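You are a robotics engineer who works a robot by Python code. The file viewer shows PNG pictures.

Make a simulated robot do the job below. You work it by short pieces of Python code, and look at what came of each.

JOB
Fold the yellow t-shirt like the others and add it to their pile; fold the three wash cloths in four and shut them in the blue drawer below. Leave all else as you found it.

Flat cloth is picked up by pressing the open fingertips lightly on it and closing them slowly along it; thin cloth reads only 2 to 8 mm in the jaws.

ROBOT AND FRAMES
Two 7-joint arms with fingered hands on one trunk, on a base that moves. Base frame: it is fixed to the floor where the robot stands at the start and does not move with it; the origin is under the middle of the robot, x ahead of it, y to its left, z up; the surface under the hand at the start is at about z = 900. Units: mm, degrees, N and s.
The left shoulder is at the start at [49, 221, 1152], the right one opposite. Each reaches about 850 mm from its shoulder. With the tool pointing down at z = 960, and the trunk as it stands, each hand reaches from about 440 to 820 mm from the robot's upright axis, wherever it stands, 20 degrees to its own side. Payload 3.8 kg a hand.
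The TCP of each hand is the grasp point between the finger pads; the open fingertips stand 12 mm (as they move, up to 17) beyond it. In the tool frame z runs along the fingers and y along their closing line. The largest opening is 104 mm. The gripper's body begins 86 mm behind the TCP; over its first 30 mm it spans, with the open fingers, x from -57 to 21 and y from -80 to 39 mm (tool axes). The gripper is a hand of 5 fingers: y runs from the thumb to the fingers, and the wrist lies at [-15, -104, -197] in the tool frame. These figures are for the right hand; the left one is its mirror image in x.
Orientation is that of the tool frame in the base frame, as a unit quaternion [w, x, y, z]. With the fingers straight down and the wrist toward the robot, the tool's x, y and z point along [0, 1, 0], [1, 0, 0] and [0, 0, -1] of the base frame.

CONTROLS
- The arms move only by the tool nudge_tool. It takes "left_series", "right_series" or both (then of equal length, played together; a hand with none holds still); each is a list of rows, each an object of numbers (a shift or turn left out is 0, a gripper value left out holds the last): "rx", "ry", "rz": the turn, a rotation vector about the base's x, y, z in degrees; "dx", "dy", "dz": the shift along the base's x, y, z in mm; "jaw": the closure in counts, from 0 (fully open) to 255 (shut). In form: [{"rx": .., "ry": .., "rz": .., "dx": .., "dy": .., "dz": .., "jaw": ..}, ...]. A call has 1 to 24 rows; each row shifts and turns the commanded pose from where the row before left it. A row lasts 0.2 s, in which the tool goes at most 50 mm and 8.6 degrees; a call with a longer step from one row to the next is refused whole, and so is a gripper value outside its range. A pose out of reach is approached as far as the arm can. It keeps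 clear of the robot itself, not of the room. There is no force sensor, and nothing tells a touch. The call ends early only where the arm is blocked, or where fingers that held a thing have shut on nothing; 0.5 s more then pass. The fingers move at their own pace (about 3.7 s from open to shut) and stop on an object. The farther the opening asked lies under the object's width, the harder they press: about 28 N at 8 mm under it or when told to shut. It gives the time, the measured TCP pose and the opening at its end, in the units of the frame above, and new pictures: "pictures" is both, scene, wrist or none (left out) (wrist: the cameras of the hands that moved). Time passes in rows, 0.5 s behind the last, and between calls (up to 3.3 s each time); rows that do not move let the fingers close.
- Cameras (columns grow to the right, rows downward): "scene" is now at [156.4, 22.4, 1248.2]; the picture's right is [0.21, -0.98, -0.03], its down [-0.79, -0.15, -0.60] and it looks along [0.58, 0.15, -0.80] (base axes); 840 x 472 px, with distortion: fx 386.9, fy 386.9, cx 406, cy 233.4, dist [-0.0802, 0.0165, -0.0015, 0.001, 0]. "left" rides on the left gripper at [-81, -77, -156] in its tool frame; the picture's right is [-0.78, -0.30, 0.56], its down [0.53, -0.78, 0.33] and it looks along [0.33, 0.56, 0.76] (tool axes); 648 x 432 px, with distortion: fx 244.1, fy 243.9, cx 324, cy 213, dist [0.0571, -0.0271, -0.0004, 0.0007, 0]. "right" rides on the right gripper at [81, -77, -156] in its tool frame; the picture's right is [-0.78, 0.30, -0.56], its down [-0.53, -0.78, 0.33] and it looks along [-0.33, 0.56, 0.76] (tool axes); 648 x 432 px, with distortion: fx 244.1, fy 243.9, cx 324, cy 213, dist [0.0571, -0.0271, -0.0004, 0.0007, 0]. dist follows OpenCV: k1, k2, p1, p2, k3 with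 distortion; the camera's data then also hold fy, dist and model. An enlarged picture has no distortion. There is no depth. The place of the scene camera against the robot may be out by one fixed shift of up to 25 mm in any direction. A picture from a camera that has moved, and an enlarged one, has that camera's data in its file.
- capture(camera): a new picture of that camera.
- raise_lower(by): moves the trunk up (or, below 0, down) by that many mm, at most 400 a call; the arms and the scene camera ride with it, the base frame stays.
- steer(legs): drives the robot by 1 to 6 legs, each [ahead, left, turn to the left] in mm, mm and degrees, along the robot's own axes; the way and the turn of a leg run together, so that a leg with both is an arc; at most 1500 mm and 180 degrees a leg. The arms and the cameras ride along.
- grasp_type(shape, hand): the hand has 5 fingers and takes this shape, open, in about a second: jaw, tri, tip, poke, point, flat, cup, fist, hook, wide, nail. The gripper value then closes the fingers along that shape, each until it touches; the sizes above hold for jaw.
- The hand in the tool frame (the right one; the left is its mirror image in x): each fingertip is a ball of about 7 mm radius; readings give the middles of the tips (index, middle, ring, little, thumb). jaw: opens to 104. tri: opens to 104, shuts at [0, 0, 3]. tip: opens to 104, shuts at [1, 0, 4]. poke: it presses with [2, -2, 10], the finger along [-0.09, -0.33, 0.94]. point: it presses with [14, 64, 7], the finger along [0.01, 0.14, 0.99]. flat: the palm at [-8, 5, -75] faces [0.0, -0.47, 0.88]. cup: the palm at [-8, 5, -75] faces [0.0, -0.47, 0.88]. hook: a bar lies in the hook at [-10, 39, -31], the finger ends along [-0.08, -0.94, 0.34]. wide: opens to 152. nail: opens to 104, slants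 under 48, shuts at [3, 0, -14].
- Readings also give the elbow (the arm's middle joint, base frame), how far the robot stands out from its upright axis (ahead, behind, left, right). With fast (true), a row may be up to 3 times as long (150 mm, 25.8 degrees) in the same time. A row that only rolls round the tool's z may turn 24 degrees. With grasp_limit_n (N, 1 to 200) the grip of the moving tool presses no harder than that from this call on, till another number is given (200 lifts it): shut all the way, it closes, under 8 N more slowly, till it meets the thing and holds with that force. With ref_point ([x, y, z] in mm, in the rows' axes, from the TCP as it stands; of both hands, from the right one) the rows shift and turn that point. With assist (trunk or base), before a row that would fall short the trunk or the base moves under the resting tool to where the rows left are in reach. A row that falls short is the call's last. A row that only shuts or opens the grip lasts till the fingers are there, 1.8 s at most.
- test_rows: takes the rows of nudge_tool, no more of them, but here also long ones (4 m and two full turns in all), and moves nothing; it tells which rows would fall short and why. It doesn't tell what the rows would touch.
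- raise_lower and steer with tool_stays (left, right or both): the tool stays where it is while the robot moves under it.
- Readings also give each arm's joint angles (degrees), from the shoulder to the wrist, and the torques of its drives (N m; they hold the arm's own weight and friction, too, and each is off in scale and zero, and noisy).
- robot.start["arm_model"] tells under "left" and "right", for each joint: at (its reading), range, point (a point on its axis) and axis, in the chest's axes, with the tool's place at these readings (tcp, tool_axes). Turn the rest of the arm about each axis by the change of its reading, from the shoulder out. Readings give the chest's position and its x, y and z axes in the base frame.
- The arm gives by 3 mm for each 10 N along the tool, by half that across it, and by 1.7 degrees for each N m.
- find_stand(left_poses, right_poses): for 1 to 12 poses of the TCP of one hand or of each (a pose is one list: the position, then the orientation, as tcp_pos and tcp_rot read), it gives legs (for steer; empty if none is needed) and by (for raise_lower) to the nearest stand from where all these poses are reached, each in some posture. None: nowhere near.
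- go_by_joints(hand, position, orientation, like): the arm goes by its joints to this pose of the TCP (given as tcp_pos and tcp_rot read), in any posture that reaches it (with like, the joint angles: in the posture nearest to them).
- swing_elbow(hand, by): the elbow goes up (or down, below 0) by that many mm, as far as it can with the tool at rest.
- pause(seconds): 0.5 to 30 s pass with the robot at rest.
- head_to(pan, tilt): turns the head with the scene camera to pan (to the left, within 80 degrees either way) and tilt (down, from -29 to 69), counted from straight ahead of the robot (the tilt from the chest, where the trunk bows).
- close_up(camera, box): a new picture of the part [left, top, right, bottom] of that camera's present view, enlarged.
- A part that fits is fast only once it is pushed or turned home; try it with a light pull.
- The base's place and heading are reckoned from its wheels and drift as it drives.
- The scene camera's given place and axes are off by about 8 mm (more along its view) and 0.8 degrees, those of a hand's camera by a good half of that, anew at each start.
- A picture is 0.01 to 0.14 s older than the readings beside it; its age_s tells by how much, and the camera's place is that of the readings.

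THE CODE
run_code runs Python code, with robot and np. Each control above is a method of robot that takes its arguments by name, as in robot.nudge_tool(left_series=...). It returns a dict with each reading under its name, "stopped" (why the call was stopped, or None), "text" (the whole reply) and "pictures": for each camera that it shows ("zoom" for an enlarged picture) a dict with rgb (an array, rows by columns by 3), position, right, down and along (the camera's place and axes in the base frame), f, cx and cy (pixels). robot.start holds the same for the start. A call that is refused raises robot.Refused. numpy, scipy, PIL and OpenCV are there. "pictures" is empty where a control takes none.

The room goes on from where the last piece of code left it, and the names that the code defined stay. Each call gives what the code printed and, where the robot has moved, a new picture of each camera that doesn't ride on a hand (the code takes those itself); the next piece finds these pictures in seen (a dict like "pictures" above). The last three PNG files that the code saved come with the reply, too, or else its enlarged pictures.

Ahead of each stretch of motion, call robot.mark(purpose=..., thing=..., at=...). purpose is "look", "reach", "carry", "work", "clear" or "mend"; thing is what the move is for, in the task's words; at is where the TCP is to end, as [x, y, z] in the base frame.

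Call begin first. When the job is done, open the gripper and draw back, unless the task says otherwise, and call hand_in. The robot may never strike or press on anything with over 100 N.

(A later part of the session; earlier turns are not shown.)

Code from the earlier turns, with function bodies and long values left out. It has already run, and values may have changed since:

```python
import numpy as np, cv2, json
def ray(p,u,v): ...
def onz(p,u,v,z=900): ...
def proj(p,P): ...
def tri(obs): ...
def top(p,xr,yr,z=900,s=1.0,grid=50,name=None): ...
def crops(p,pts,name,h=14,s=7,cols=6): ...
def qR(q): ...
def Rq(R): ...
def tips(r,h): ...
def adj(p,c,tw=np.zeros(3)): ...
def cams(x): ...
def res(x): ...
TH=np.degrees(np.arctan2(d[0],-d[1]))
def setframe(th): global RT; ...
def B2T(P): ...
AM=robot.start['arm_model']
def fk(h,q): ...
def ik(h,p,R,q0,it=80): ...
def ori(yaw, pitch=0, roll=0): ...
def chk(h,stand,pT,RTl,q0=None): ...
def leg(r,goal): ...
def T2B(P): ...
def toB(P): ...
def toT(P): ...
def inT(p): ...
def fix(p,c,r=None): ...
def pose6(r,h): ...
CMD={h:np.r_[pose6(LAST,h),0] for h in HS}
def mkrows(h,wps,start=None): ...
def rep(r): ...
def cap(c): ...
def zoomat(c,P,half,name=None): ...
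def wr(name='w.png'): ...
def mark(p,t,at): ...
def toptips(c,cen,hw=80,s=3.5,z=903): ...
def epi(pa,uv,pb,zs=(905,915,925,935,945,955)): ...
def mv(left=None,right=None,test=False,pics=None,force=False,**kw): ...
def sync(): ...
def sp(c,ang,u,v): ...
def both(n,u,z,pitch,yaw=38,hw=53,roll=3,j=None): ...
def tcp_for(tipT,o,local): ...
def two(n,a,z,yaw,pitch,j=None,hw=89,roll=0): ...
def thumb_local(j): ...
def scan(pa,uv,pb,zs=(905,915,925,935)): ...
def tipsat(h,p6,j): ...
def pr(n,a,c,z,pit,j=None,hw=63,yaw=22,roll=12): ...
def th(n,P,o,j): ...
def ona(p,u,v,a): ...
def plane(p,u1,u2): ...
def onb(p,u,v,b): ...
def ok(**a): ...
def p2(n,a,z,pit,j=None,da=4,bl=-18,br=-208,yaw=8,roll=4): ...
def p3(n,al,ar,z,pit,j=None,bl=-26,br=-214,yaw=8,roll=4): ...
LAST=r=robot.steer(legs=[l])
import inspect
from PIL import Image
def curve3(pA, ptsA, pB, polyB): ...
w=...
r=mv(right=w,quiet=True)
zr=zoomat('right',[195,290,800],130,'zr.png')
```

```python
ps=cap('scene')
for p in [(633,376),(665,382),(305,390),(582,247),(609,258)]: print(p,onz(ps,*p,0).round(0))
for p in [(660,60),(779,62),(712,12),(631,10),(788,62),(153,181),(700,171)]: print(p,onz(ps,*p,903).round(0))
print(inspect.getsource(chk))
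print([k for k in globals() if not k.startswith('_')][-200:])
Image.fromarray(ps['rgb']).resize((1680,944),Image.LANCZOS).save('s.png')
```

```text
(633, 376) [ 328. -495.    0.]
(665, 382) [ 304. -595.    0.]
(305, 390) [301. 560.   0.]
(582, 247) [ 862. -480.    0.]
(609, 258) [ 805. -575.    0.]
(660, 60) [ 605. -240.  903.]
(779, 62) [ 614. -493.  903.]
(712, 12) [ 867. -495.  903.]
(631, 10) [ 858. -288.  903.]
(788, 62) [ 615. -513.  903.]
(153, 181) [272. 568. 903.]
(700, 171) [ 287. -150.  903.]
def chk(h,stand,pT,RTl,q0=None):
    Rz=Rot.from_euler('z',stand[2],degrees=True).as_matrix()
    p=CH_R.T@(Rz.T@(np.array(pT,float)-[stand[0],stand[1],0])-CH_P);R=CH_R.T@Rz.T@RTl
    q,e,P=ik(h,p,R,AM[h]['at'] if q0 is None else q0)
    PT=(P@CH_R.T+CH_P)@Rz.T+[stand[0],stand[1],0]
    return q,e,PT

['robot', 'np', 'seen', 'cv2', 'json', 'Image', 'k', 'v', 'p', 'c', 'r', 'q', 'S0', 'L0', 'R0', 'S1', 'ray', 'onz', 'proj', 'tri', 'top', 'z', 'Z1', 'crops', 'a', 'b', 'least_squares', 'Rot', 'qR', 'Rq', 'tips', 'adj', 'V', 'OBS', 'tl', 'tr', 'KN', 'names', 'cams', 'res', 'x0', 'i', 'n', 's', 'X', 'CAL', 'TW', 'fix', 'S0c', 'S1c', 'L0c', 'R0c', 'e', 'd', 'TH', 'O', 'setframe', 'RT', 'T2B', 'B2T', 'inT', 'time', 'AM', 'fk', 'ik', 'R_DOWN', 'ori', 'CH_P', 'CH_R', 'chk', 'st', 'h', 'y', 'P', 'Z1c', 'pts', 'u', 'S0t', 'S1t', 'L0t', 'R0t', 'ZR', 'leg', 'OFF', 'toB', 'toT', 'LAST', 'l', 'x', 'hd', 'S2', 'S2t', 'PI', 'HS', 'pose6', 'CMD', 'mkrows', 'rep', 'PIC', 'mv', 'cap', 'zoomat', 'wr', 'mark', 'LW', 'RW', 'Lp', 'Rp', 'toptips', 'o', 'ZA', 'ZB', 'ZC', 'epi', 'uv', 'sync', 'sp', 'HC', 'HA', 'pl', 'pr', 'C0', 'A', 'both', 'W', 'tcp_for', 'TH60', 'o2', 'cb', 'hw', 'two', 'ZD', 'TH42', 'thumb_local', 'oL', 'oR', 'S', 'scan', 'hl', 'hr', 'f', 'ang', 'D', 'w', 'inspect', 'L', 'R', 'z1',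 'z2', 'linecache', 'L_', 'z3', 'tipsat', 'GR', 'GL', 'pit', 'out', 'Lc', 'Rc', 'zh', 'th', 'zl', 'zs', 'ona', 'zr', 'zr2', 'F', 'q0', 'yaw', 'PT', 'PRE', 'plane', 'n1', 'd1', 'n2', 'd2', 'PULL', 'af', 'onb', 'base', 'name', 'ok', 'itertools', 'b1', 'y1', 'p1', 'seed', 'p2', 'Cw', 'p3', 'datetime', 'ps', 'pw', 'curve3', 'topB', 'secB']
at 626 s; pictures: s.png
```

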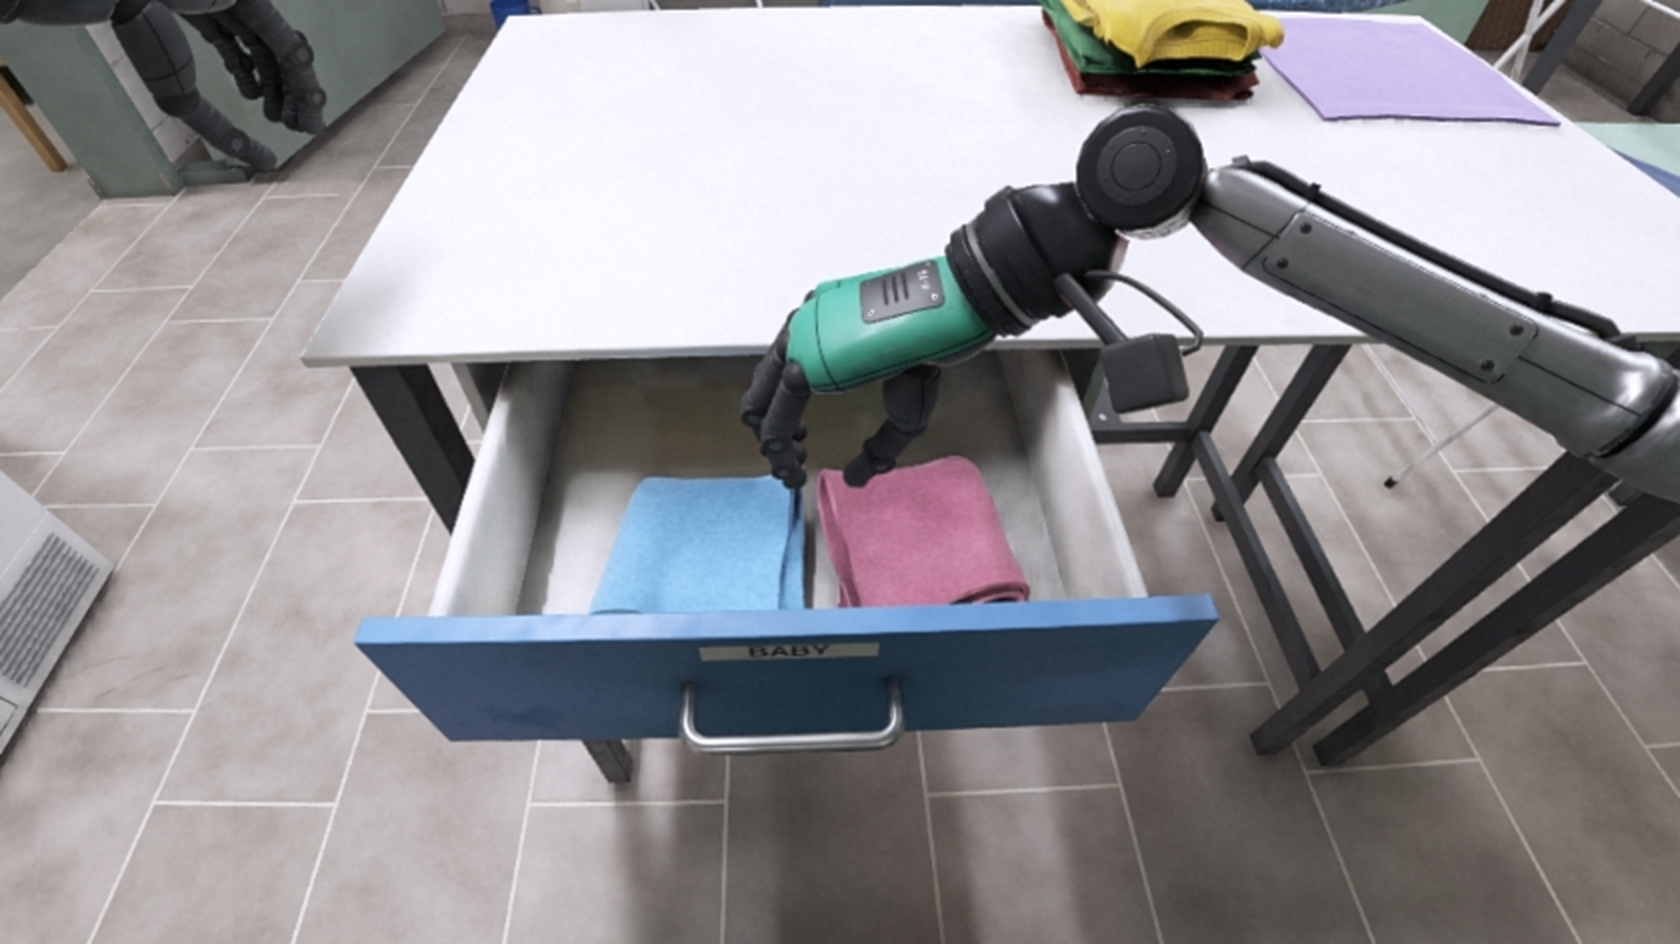

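```python
st=np.array([-272,251]);
def okrel(stand,left=None,right=None):
    d=st-np.array(stand)
    sh=lambda W:[(n,[p[0]+d[0],p[1]+d[1]]+list(p[2:])) for n,p in W]
    a={}
    if left: a['left']=sh(left)
    if right: a['right']=sh(right)
    return ok(**a)
for sa in (-162,-150,-135):
  for pit in (2,-10):
    l=[(8,[500,-250,1000,-8,pit,-4,200]),(14,[645,-275,914,-8,pit,-4,200])]
    r_=[(8,[450,-460,1010,8,pit,4,200]),(14,[645,-460,914,8,pit,4,200])]
    print(sa,pit,okrel((sa,-308),left=l,right=r_))
```

```text
-162 2 (False, 'left hand would fall short: row 12, 13, 14 (row 12: the arm is stretched; short by 26.0 mm and 0.0 degrees; no clear posture reaches the last pose from here; it does with')
-162 -10 (False, 'left hand would fall short: row 13, 14 (row 13: the arm is stretched; short by 11.0 mm and 0.0 degrees; the last pose is in reach with the trunk moved by -50.0 mm; with a')
-150 2 (False, 'left hand would fall short: row 12, 13, 14 (row 12: the arm is stretched; short by 11.0 mm and 0.0 degrees; the last pose is in reach with the trunk moved by -150.0 mm; w')
-150 -10 (False, 'left hand would fall short: row 14 (row 14: the arm is stretched; short by 10.0 mm and 0.0 degrees; the last pose is in reach with the trunk moved by -150.0 mm; with assi')
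-135 2 (False, 'left hand would fall short: row 13, 14 (row 13: the arm is stretched; short by 23.0 mm and 0.0 degrees; the last pose is in reach with the trunk moved by -100.0 mm; with ')
-135 -10 (True, 'every row is in reach\nleft fingertips at the last pose, as now bent (base frame): [[590.0, 64.0, 914.0], [599.0, 78.0, 913.0], [607.0, 93.0, 915.0], [615.0, 107.0, 926.0]')
at 626 s; pictures: scene
```

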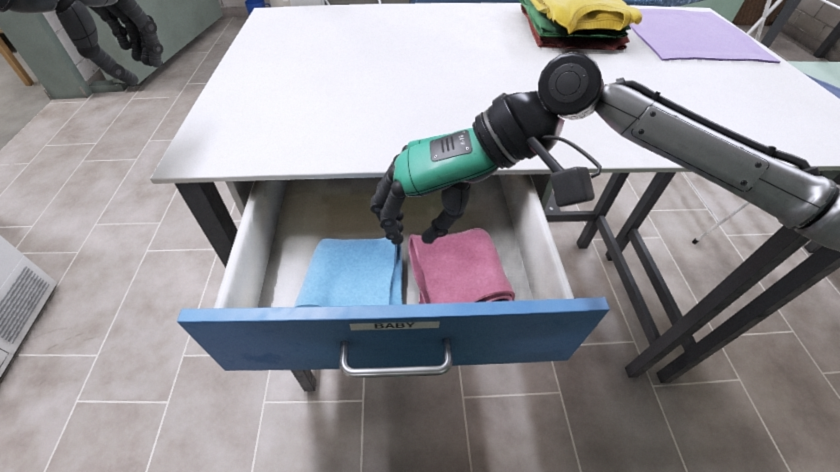

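```python
mark('reach','purple wash cloth',[645,-463,916])
w=[(3,[215,225,965,80,-10,0,210]),(8,[290,150,1015,42,-10,3,215]),(12,[335,105,1020,14,-10,6,215])]
r=mv(right=w,quiet=True);print(pose6(r,'right').round(1),r['right_joint angles'],toT(r['right_elbow']))
l=leg(LAST,(-130,-345,0));print(l)
LAST=r=robot.steer(legs=[l]);sync();rep(r);print(r['text'][-420:])
ps=cap('scene');top(ps,(250,950),(-700,50),z=903,s=1.3,name='t.png')
```

```text
Traceback (most recent call last):
  File "code229", line 3, in <module>
    r=mv(right=w,quiet=True);print(pose6(r,'right').round(1),r['right_joint angles'],toT(r['right_elbow']))
  File "code40", line 15, in mv
    r=_mv(left,right,pics=pics,**kw)
  File "code10", line 42, in mv
    r=robot.nudge_tool(**a,**kw);LAST=r
Refused: row 10 steps farther than a row can; nothing moved
at 626 s; pictures: scene
```

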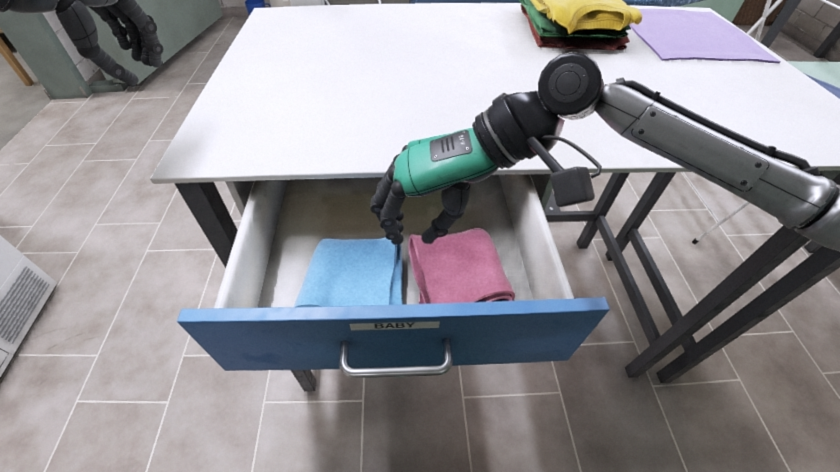

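```python
w=[(3,[215,225,965,80,-10,0,210]),(9,[290,150,1015,42,-10,3,215]),(14,[335,105,1020,14,-10,6,215])]
r=mv(right=w,quiet=True);print(pose6(r,'right').round(1),r['right_joint angles'],toT(r['right_elbow']))
l=leg(LAST,(-130,-345,0));print(l)
LAST=r=robot.steer(legs=[l]);sync();rep(r);print(r['text'][-420:])
ps=cap('scene');top(ps,(250,950),(-700,50),z=903,s=1.3,name='t.png')
```

```text
[ 334.6  105.1 1020.6   13.9  -10.1    6.1] [80.9, 51.1, -62.6, 103.1, 60.0, -64.0, 38.4] [ -21.  -181.3 1107. ]
[141.95157729739785, -595.9034917849301, -0.10262684447841863]
left [ 501.8  -57.6 1009.7  -25.1  -10.2   -3.1] cmd [ 501.8  -57.6 1009.7  -25.1  -10.2   -3.1  200. ] w 23.2 tipz [1002.9 1001.3 1004.1 1015.9  996.2]
    q [85.2, 63.7, -67.9, 83.6, 92.6, -53.7, -8.5] tq [13.03, 1.74, 8.87, 1.86, 0.17, 0.88, 0.13] elb [  71.    98.  1131.2]
right [ 474.1 -520.9 1020.3   14.   -10.1    6. ] cmd [ 474.1 -520.9 1020.3   14.   -10.1    6.   215. ] w 15.7 tipz [1013.1 1010.9 1013.3 1024.6 1007. ]
    q [80.9, 51.1, -62.6, 103.2, 60.0, -64.0, 38.3] tq [19.43, -0.95, 6.06, 2.27, -0.04, 0.75, -0.3] elb [ 117.2 -805.1 1107.1]
t 632.7 stopped None chest [-120.5 -373.7 1158.3]
.2, 60.0, -64.0, 38.3]
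right_joint torques: [19.43, -0.95, 6.06, 2.27, -0.04, 0.75, -0.3]
right_elbow: [-186.0, -792.0, 1107.1]
trunk travel left (down, up): [-231.0, 226.0]
robot x, y, heading: [-260.0, -305.4, -21.4]
stands out: [690.0, 360.0, 540.0, 510.0]
chest position: [-249.1, -303.5, 1158.3]
chest axes: [[0.9218, -0.3635, -0.1346], [0.3669, 0.9302, 0.0006], [0.125, -0.05, 0.9909]]
head pan, tilt: [-0.1, 42.0]
at 633 s; pictures: scene, t.png
```

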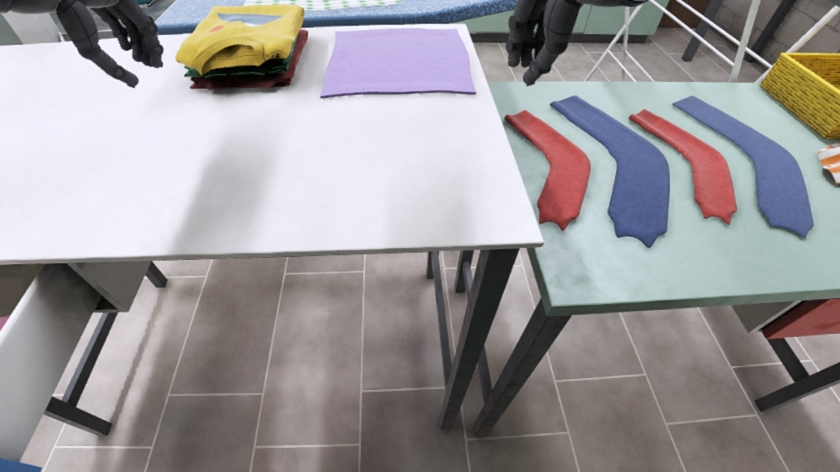

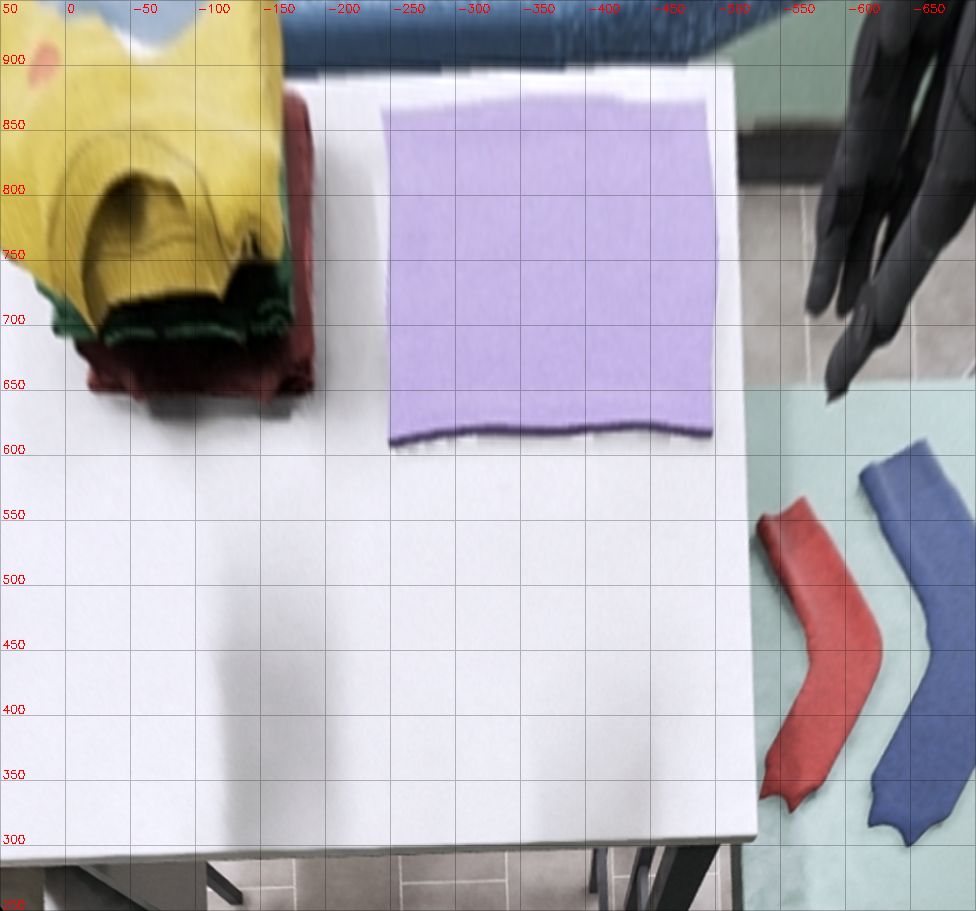

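```python
print([ona(ps,548,308,300),ona(ps,800,295,308)])
x,y,hd=LAST['robot x, y, heading'];st=toT([x,y,0])[:2];print(st,hd-TH)
for pit in (-72,-60,-50):
  for yaw in (92,75):
    print(pit,yaw,ok(right=[(10,[420,-560,960,60,-30,0,200]),(20,[410,-520,905,yaw,pit,0,200])])[1][:150].split('\n')[0])
for sb in (-480,-560,-620):
    print(sb,okrel((-130,sb),right=[(10,[420,-560,960,60,-30,0,200]),(20,[410,-520,905,92,-72,0,200])])[1][:150].split('\n')[0])
print([ (j.get('range')) for j in robot.start['arm_model']['right']['joints']] if 'joints' in robot.start['arm_model']['right'] else AM['right'])
```

```text
[array([ 300. , -573. ,  771.3]), array([ 308. , -951.6,  771.9])]
[-130.  -379.4] 0.10262684447841863
-72 92 every row is in reach
-72 75 every row is in reach
-60 92 every row is in reach
-60 75 every row is in reach
-50 92 every row is in reach
-50 75 every row is in reach
-480 every row is in reach
-560 every row is in reach
-620 every row is in reach
{'at': [84.44, 57.32, -59.7, 132.03, 61.76, -95.72, 66.34], 'range': [[-66.0, 170.0], [-23.0, 147.0], [-147.0, 147.0], [2.0, 144.0], [-164.0, 164.0], [-115.0, 115.0], [-172.0, 172.0]], 'point': [[39.7, -152.1, 0.2], [39.7, -221.1, 0.2], [86.8, -294.9, -4.3], [219.5, -453.1, -2.2], [269.0, -366.9, 42.5], [316.6, -164.0, 121.9], [355.5, -163.9, 83.0]], 'axis': [[0.0, -1.0, 0.0], [-0.0966, 0.0, -0.9953], [0.5374, -0.8417, -0.0522], [-0.3393, -0.2725, 0.9004], [0.2136, 0.9098, 0.3558], [0.6466, -0.4047, 0.6467], [0.7074, 0.0008, -0.7068]], 'slides': [False, False, False, False, False, False, False], 'tcp': [447.6, -148.7, -58.8], 'tool_axes': [[0.002, 1.0, 0.0031], [0.9902, -0.0024, 0.1396], [0.1396, 0.0028, -0.9902]]}
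at 633 s; pictures: scene
```

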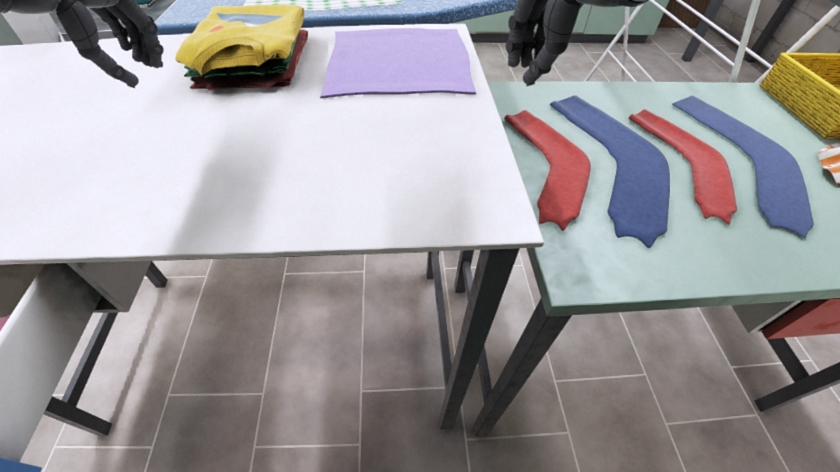

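```python
oL=(-11,-10,-6);oR=(11,-10,6)
loc=np.array([(6,15,4),(-11,15,4),(-27,16,0),(0,-15,3)])
print((loc@ori(*oR).T).round(1))
LW=[(7,[585,-250,975,-13,-10,-6,215]),th(11,[645,-285,925],oL,215),th(14,[645,-285,910],oL,215)]
RW=[(7,[585,-475,975,11,-10,6,215]),th(11,[649,-462,925],oR,215),th(14,[649,-462,910.5],oR,215)]
print(np.round(LW[-1][1],1),np.round(RW[-1][1],1))
print(ok(left=LW,right=RW))
```

```text
[[ 13.9   9.2  -0.7]
 [ 17.4  -7.3  -2.4]
 [ 21.1 -23.3  -0. ]
 [-14.1  -2.4  -5.5]]
[ 659.2 -287.4  915.6  -11.   -10.    -6.   215. ] [ 663.2 -459.6  916.1   11.   -10.     6.   215. ]
(True, 'every row is in reach\nleft fingertips at the last pose, as now bent (base frame): [[520.0, -523.0, 915.0], [530.0, -510.0, 914.0], [539.0, -495.0, 916.0], [548.0, -482.0,')
at 633 s; pictures: scene
```

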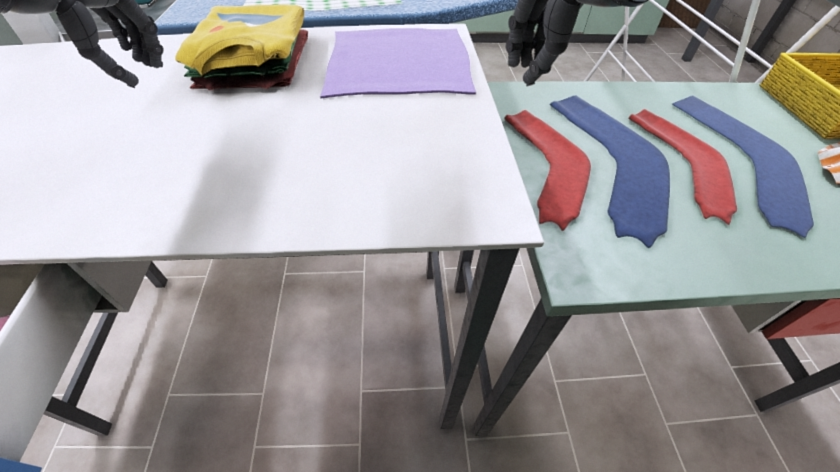

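```python
mark('reach','purple wash cloth',[663,-460,916])
LW=[(7,[565,-265,980,-13,-10,-6,215]),th(11,[645,-287,925],oL,215),th(14,[645,-287,910],oL,215)]
RW=[(7,[575,-475,980,11,-10,6,215]),th(11,[649,-464,925],oR,215),th(14,[649,-464,910.5],oR,215)]
r=mv(left=LW,right=RW);
wr('w.png')
```

```text
left [ 658.1 -288.7  918.   -11.1  -10.1   -6. ] cmd [ 659.2 -289.4  915.6  -11.   -10.    -6.   215. ] w 17.0 tipz [910.4 908.6 911.1 921.2 906.4]
    q [88.6, 3.6, -72.5, 21.0, 72.6, -40.0, 6.0] tq [16.68, -0.78, 2.11, 3.3, 0.03, 0.6, 0.12] elb [ 209.6 -161.4 1115.2]
right [ 660.1 -461.   917.8   11.    -9.9    6. ] cmd [ 663.2 -461.6  916.1   11.   -10.     6.   215. ] w 16.2 tipz [910.5 908.4 910.7 922.  905.4]
    q [88.7, 0.2, -64.0, 14.5, 68.1, -40.6, 0.6] tq [24.21, -2.52, 0.87, 3.67, 0.24, 0.47, -0.37] elb [ 209.  -568.9 1119. ]
t 636.0 stopped None chest [-121.8 -373.  1157.9]
at 636 s; pictures: scene, w.png
```

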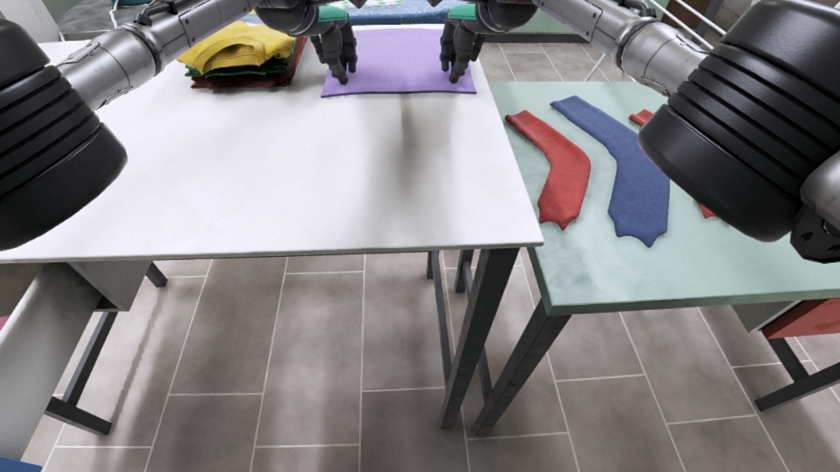

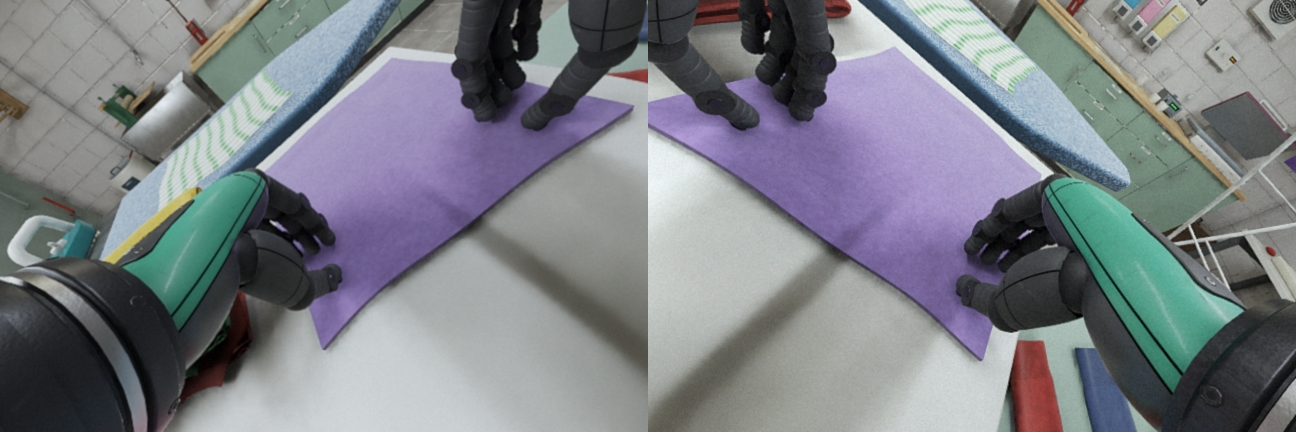

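```python
mark('work','purple wash cloth',[388,-478,916])
L0_=CMD['left'].copy();R0_=CMD['right'].copy()
LW=[(15,[L0_[0]-275,L0_[1]-16,916.0,-11,-10,-6,215])]
RW=[(15,[R0_[0]-275,R0_[1]-16,916.4,11,-10,6,215])]
r=mv(left=LW,right=RW);
wr('w.png')
ps=cap('scene');top(ps,(250,700),(-600,-150),z=903,s=2,name='t.png')
```

```text
left [ 383.4 -304.3  916.6  -11.1  -10.2   -6. ] cmd [ 384.2 -305.4  916.   -11.   -10.    -6.   215. ] w 17.8 tipz [909.  907.3 909.8 919.9 903.8]
    q [78.8, 50.7, -81.1, 121.8, 36.4, -64.2, 69.7] tq [10.71, 0.86, 6.96, 2.2, -0.2, 0.24, -0.01] elb [ 116.8   55.7 1090. ]
right [ 387.  -476.3  918.8   11.    -9.9    6. ] cmd [ 388.2 -477.6  916.4   11.   -10.     6.   215. ] w 16.2 tipz [911.5 909.4 911.7 923.  905.6]
    q [70.2, 55.5, -71.0, 122.6, 38.5, -63.1, 61.9] tq [12.09, -0.51, 3.18, 3.16, 0.22, -0.09, -0.33] elb [  89.3 -819.2 1074. ]
t 639.5 stopped None chest [-121.1 -373.  1157.7]
at 639 s; pictures: scene, w.png, t.png
```

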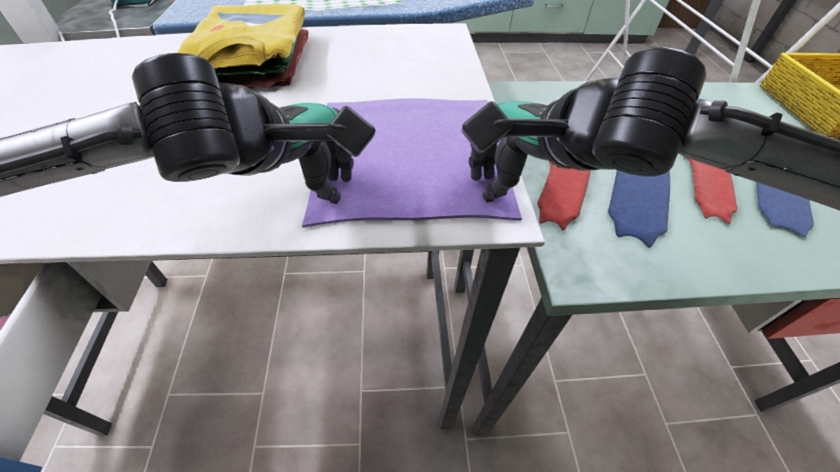

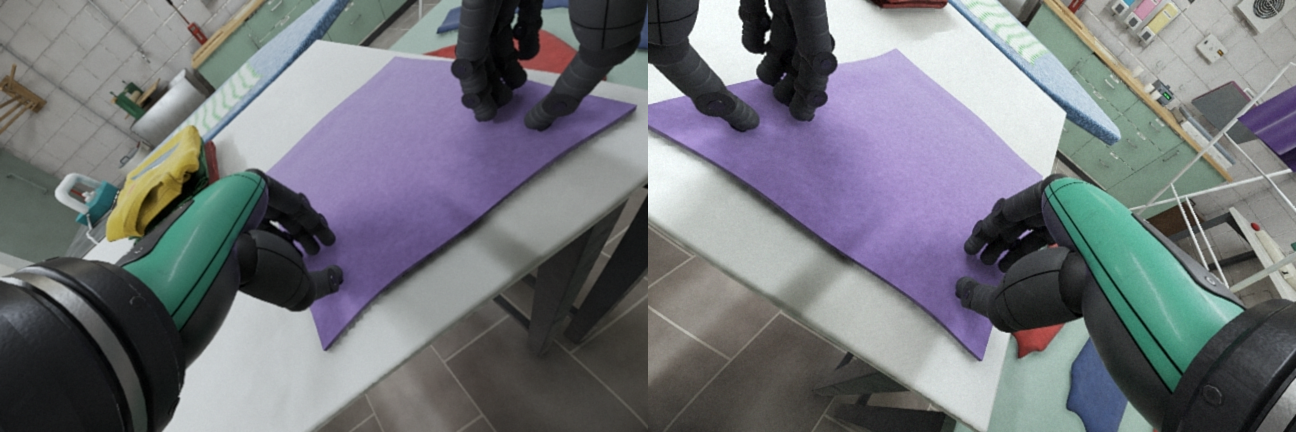

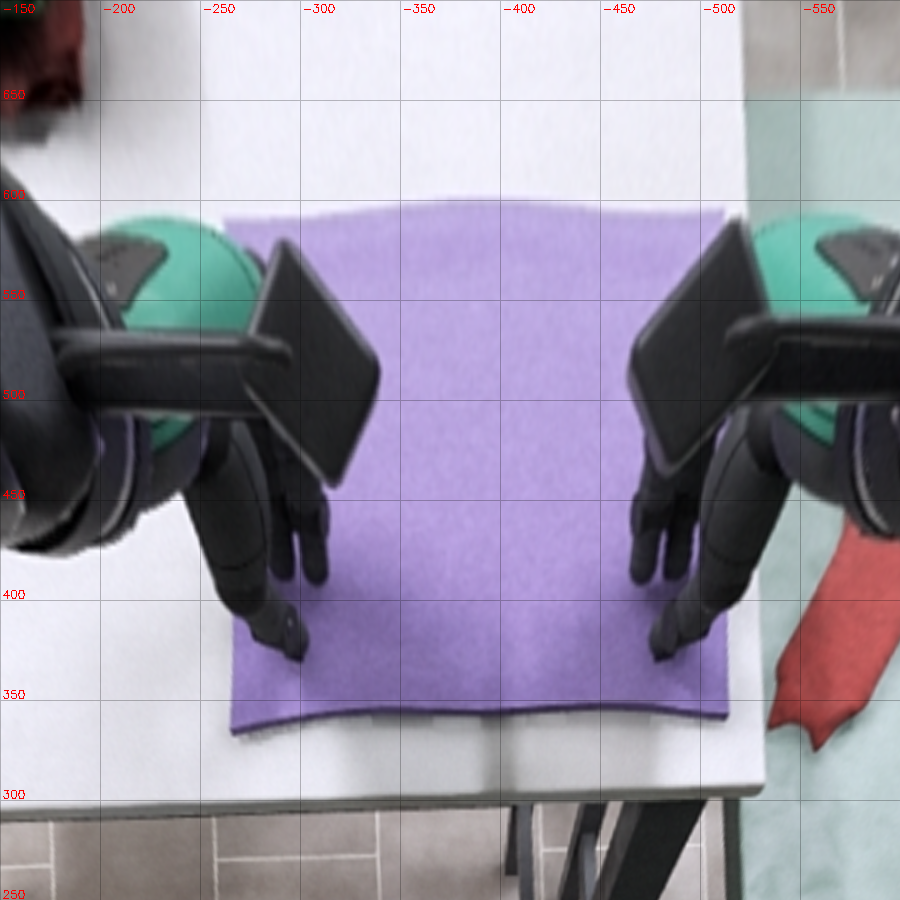

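```python
mark('reach','purple wash cloth',[567,-482,913])
LW=[(2,[392,-305,938,-11,-9,-6,200]),(7,[530,-294,952,-9,-1,-4,177]),(10,[578,-292,930,-8,2,-4,177])]
RW=[(2,[396,-478,938,11,-9,6,200]),(7,[533,-481,952,9,-1,4,177]),(10,[581,-482,930,8,2,4,177])]
r=mv(LW,RW,quiet=True);print(pose6(r,'left').round(1),pose6(r,'right').round(1))
Image.fromarray(np.hstack([toptips('left',(570,-295),hw=70,s=4,z=905),toptips('right',(572,-478),hw=70,s=4,z=905)])).save('c.png')
```

```text
[ 577.4 -290.7  930.1   -8.1    2.2   -3.9] [ 580.1 -480.6  930.2    8.1    2.     4.2]
at 642 s; pictures: scene, c.png
```

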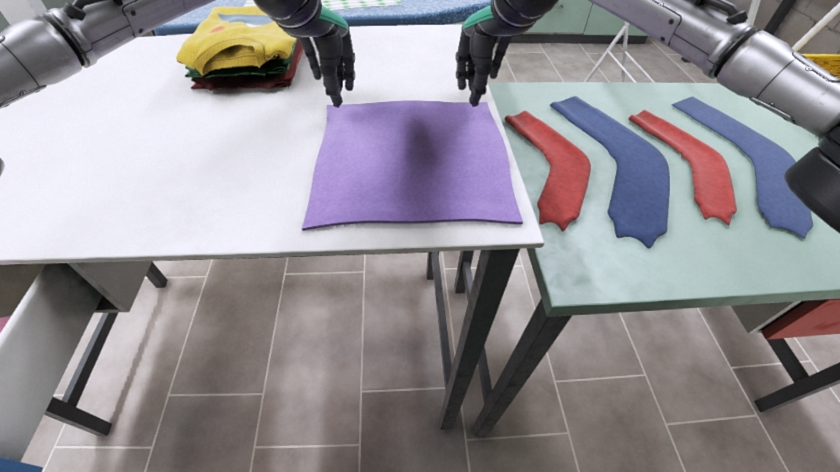

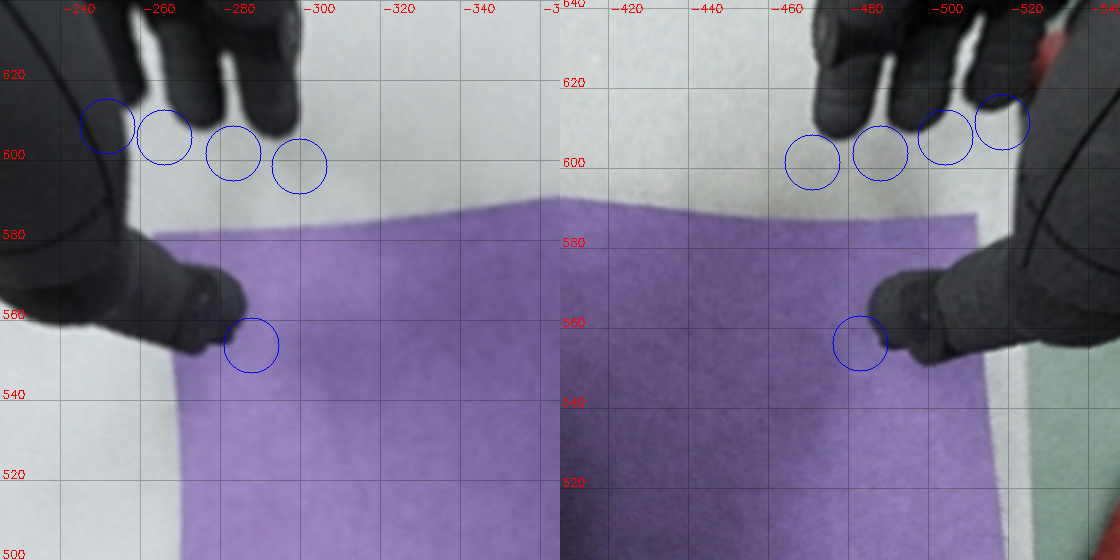

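```python
LW=[(3,[573,-294,916]),(4,[573,-294,912.8]),(5,[]),(9,[564,-292.7,912.8,None,None,None,222]),(10,[560,-292,912.8,None,None,None,255]),(13,[])]
RW=[(3,[577,-482,917]),(4,[577,-482,913.4]),(5,[]),(9,[568,-483.3,913.4,None,None,None,222]),(10,[564,-484,913.4,None,None,None,255]),(13,[])]
r=mv(LW,RW);print(r['left_fingertips'],r['right_fingertips'])
a=zoomat('left',np.array([560,-298,910]),80);b=zoomat('right',np.array([564,-476,910]),80)
Image.fromarray(np.hstack([a['rgb'],b['rgb']])).save('c.png');top(cap('scene'),(280,640),(-560,-210),905,2,20,'t.png');
```

```text
left [ 559.5 -292.4  913.8   -8.2    1.9   -3.9] cmd [ 560.  -292.   912.8   -8.     2.    -4.   255. ] w 8.1 tipz [902.4 903.6 904.5 915.5 908.7]
    q [87.0, 23.0, -78.5, 63.5, 61.4, -60.5, 36.6] tq [16.07, 0.9, 6.18, 0.94, -0.47, 0.1, -0.02] elb [ 195.1  -64.1 1108.1]
right [ 562.8 -482.8  914.     8.1    1.9    4.3] cmd [ 564.  -484.   913.4    8.     2.     4.   255. ] w 8.6 tipz [904.  903.2 905.1 916.  907.9]
    q [82.2, 25.0, -69.6, 63.9, 57.6, -63.0, 31.5] tq [23.15, -1.31, 4.1, 2.52, -0.18, 0.22, -0.35] elb [ 186.7 -692.8 1090.1]
t 645.3 stopped None chest [-121.5 -373.2 1158.9]
[[-1.2, 13.0, 4.1], [11.4, 8.3, 2.1], [27.8, 7.0, 0.2], [43.2, 8.9, -12.0], [-2.7, -2.5, -1.6]] [[7.6, 12.3, 3.2], [-10.8, 11.5, 2.6], [-27.5, 7.4, -0.4], [-42.4, 9.5, -12.5], [1.0, -0.8, -0.8]]
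at 646 s; pictures: scene, c.png, t.png
```

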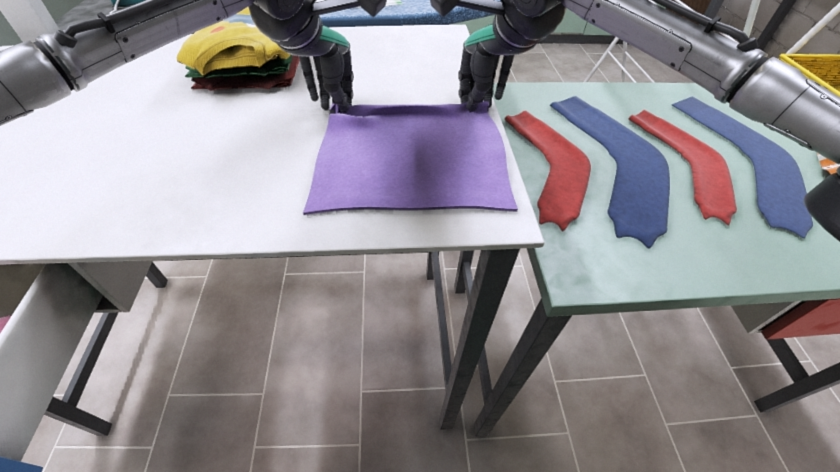

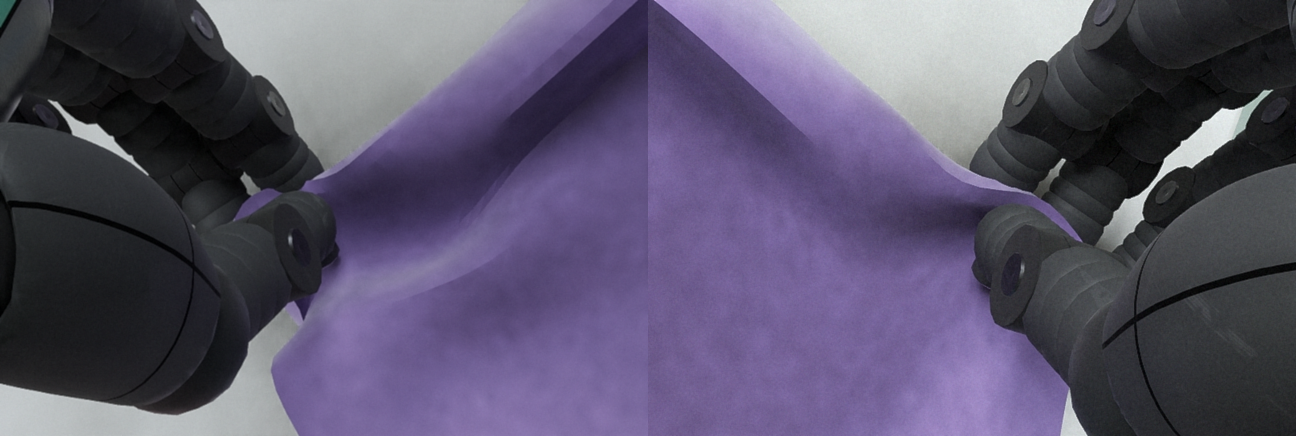

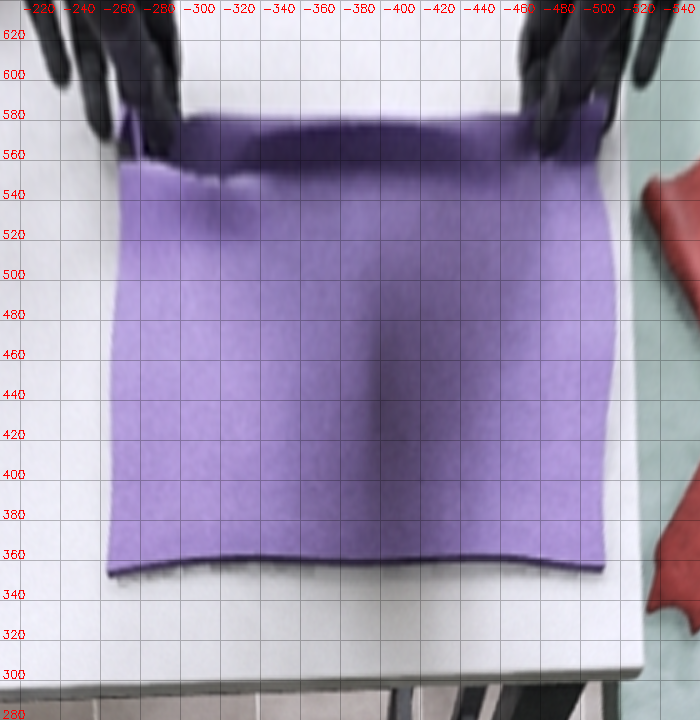

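```python
k=dict(yaw=12,bl=-293,br=-482)
W=[p3(3,554,557,940,-3,bl=-292,br=-484),p3(7,515,517,980,-16,bl=-292,br=-483),p3(11,461,462,985,-30,bl=-293,br=-482,yaw=10),p3(16,398,399,936,-42,**k)]
LW,RW=[w[0] for w in W],[w[1] for w in W]
mark('work','purple wash cloth',RW[-1][1])
r=mv(LW,RW,quiet=True);print(r['left_gripper_width'],r['right_gripper_width'])
zoomat('scene',np.array([415,-388,915]),130,'b.png');top(cap('scene'),(280,560),(-560,-210),908,2,20,'t.png');wr('w.png')
```

```text
0.8 2.4
at 649 s; pictures: scene, b.png, t.png, w.png
```

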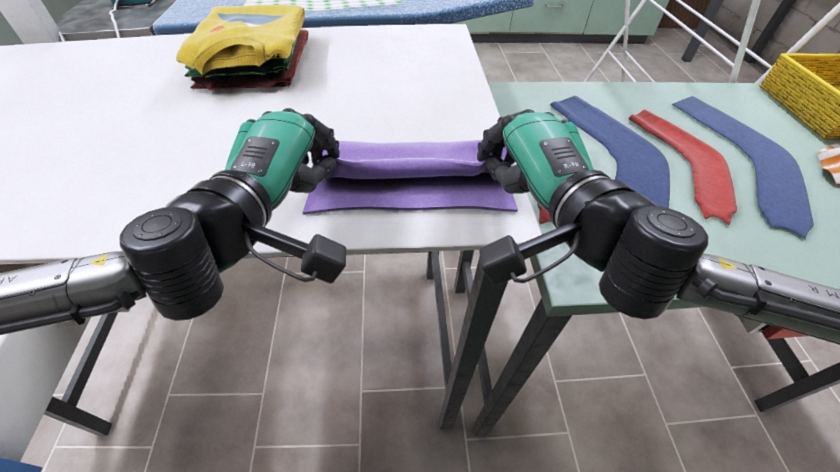

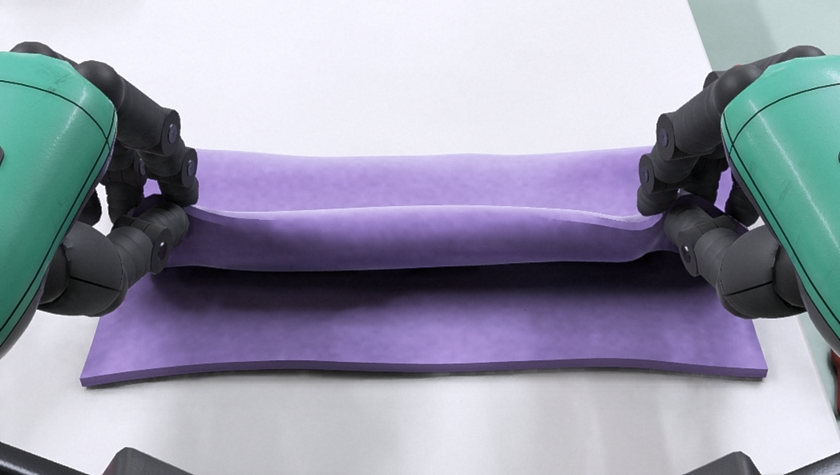

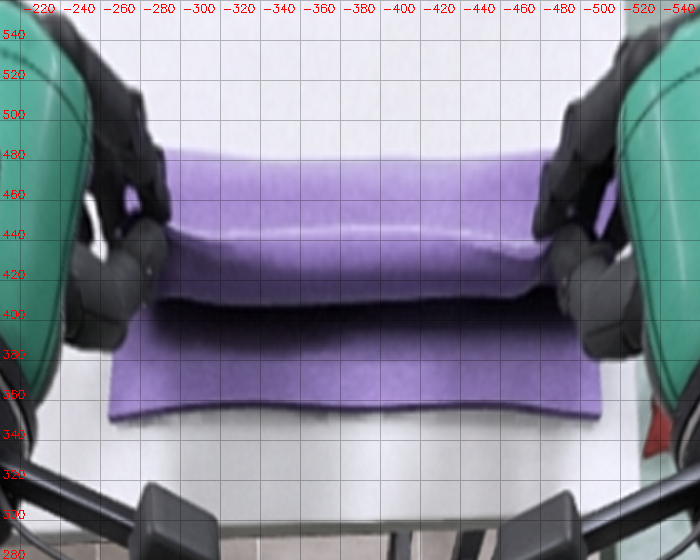

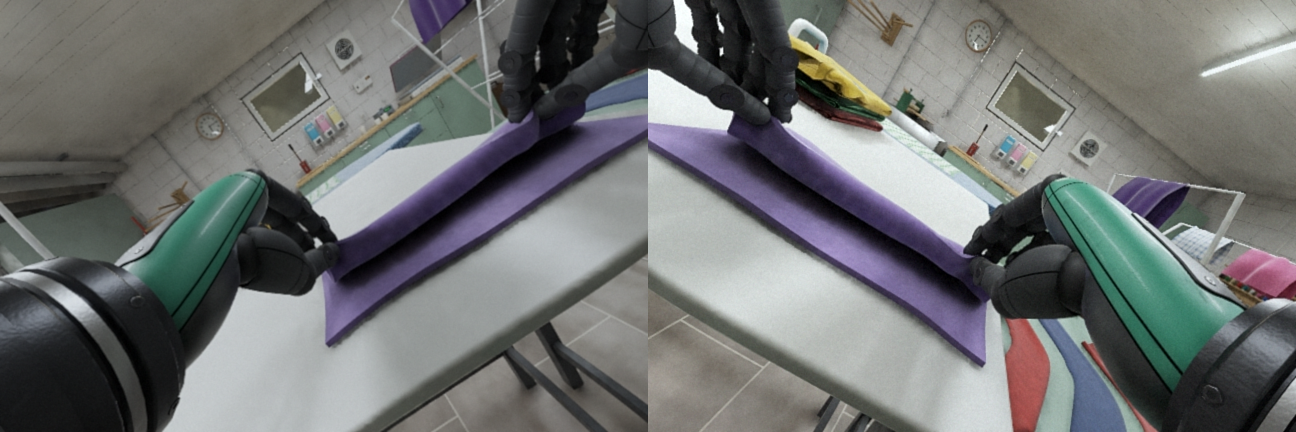

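```python
W=[p3(3,391,392,932,-36,205,**k),p3(7,361,362,925,-25,200,**k),p3(10,332,333,924,-22,200,**k),p3(14,335,338,975,-18,185,**k)]
LW,RW=[w[0] for w in W],[w[1] for w in W]
mark('clear','purple wash cloth',RW[-1][1])
r=mv(LW,RW,quiet=True);rep(r)
zoomat('scene',np.array([415,-388,915]),130,'a.png');top(cap('scene'),(280,560),(-560,-210),908,2,20,'t.png');wr('w.png')
```

```text
left [ 334.6 -292.5  974.9  -12.   -18.2   -3.9] cmd [ 335. -293.  975.  -12.  -18.   -4.  185.] w 26.7 tipz [970.5 970.  972.6 983.9 958.7]
    q [80.1, 58.8, -77.6, 138.4, 31.5, -70.8, 73.9] tq [9.84, 1.02, 7.77, 1.61, -0.72, 0.6, 0.04] elb [  88.5   83.3 1105. ]
right [ 337.1 -480.9  975.2   11.9  -17.9    4.1] cmd [ 338. -482.  975.   12.  -18.    4.  185.] w 28.1 tipz [970.4 969.8 972.8 983.1 958.9]
    q [68.2, 63.3, -65.1, 139.1, 33.0, -68.5, 67.0] tq [13.71, -0.26, 4.54, 2.54, -0.4, 0.48, -0.29] elb [  60.  -842.3 1087. ]
t 652.7 stopped None chest [-120.5 -372.9 1157.4]
at 653 s; pictures: scene, a.png, t.png, w.png
```

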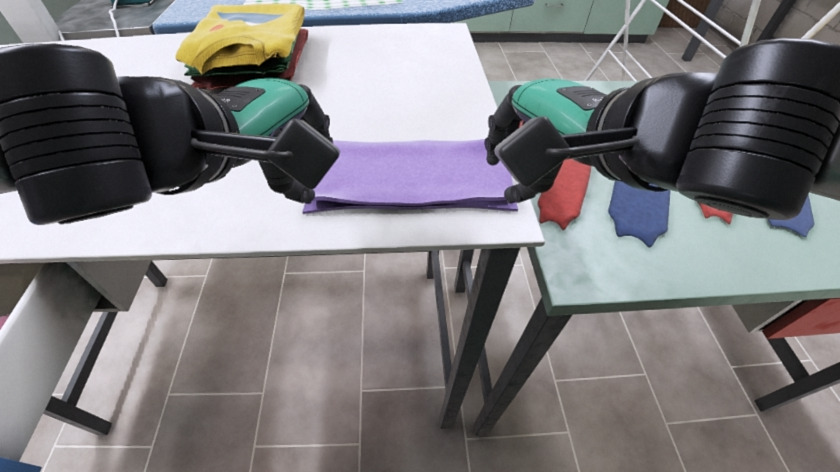

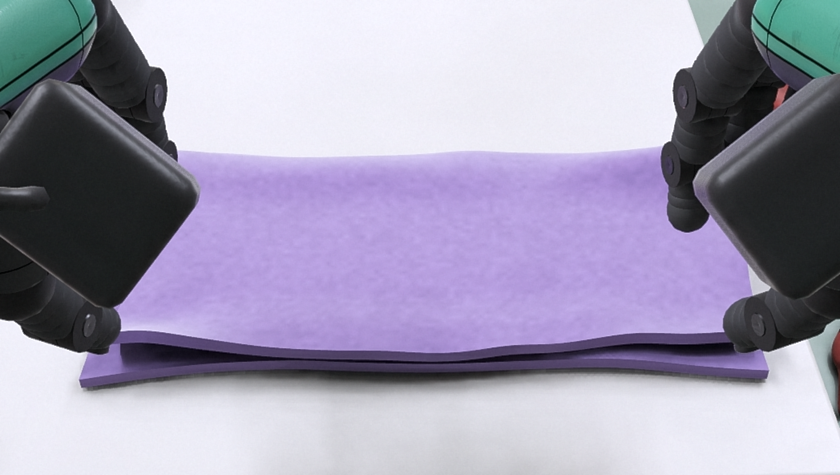

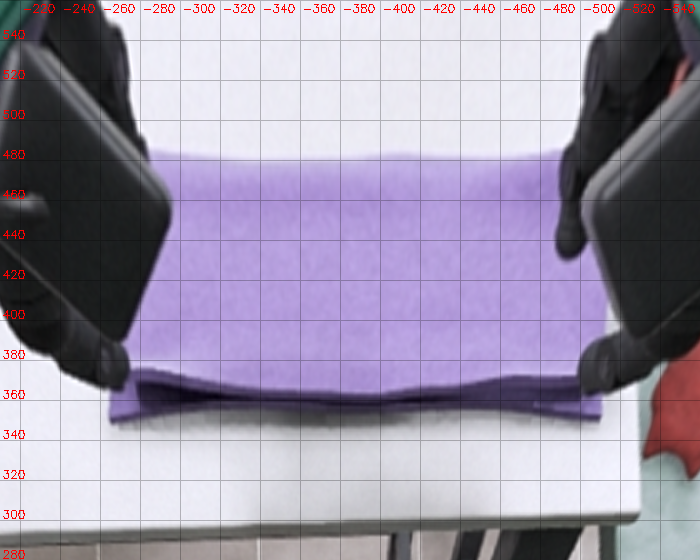

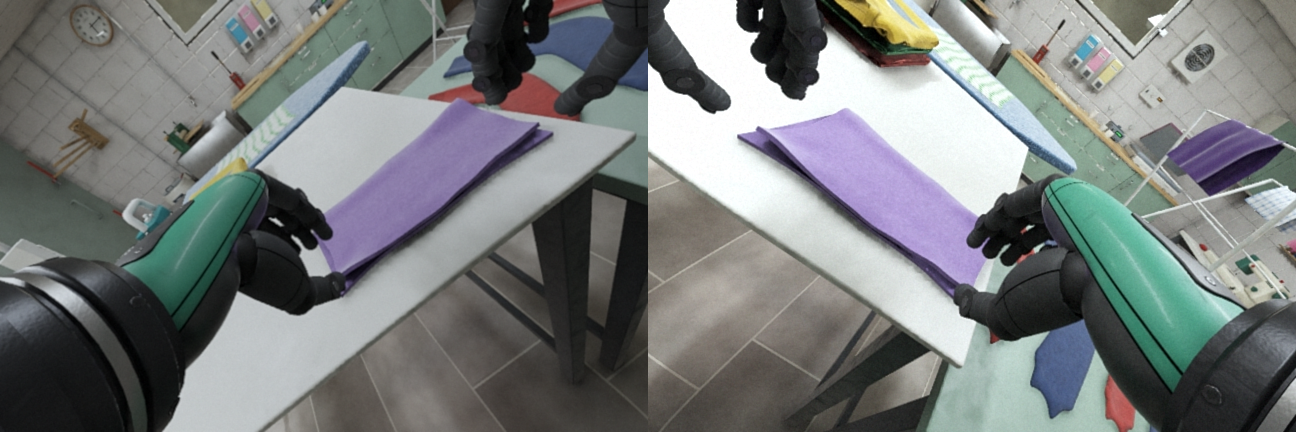

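```python
mark('reach','purple wash cloth',[414,-283,912])
RW=[(7,[388,-400,990,55,-6,0,155]),(12,[412,-296,965,88,1,0,140]),(15,[414,-284,936,93,4,0,140])]
LW=[(10,[460,-80,1010,-12,-12,-4,200])]
r=mv(LW,RW,quiet=True);print(pose6(r,'right').round(1),r['right_joint angles'],toT(r['right_elbow']))
Image.fromarray(toptips('right',(415,-320),hw=110,s=3.5,z=907)).save('c.png')
zoomat('scene',np.array([415,-290,912]),70,'b.png');top(cap('scene'),(280,560),(-560,-210),908,2,20,'t.png');
```

```text
[ 413.2 -282.8  935.7   92.9    3.9    0.3] [85.7, 8.4, -72.3, 62.7, 94.4, -73.7, -43.2] [ 206.3 -608.6 1100.9]
at 656 s; pictures: scene, c.png, b.png, t.png
```

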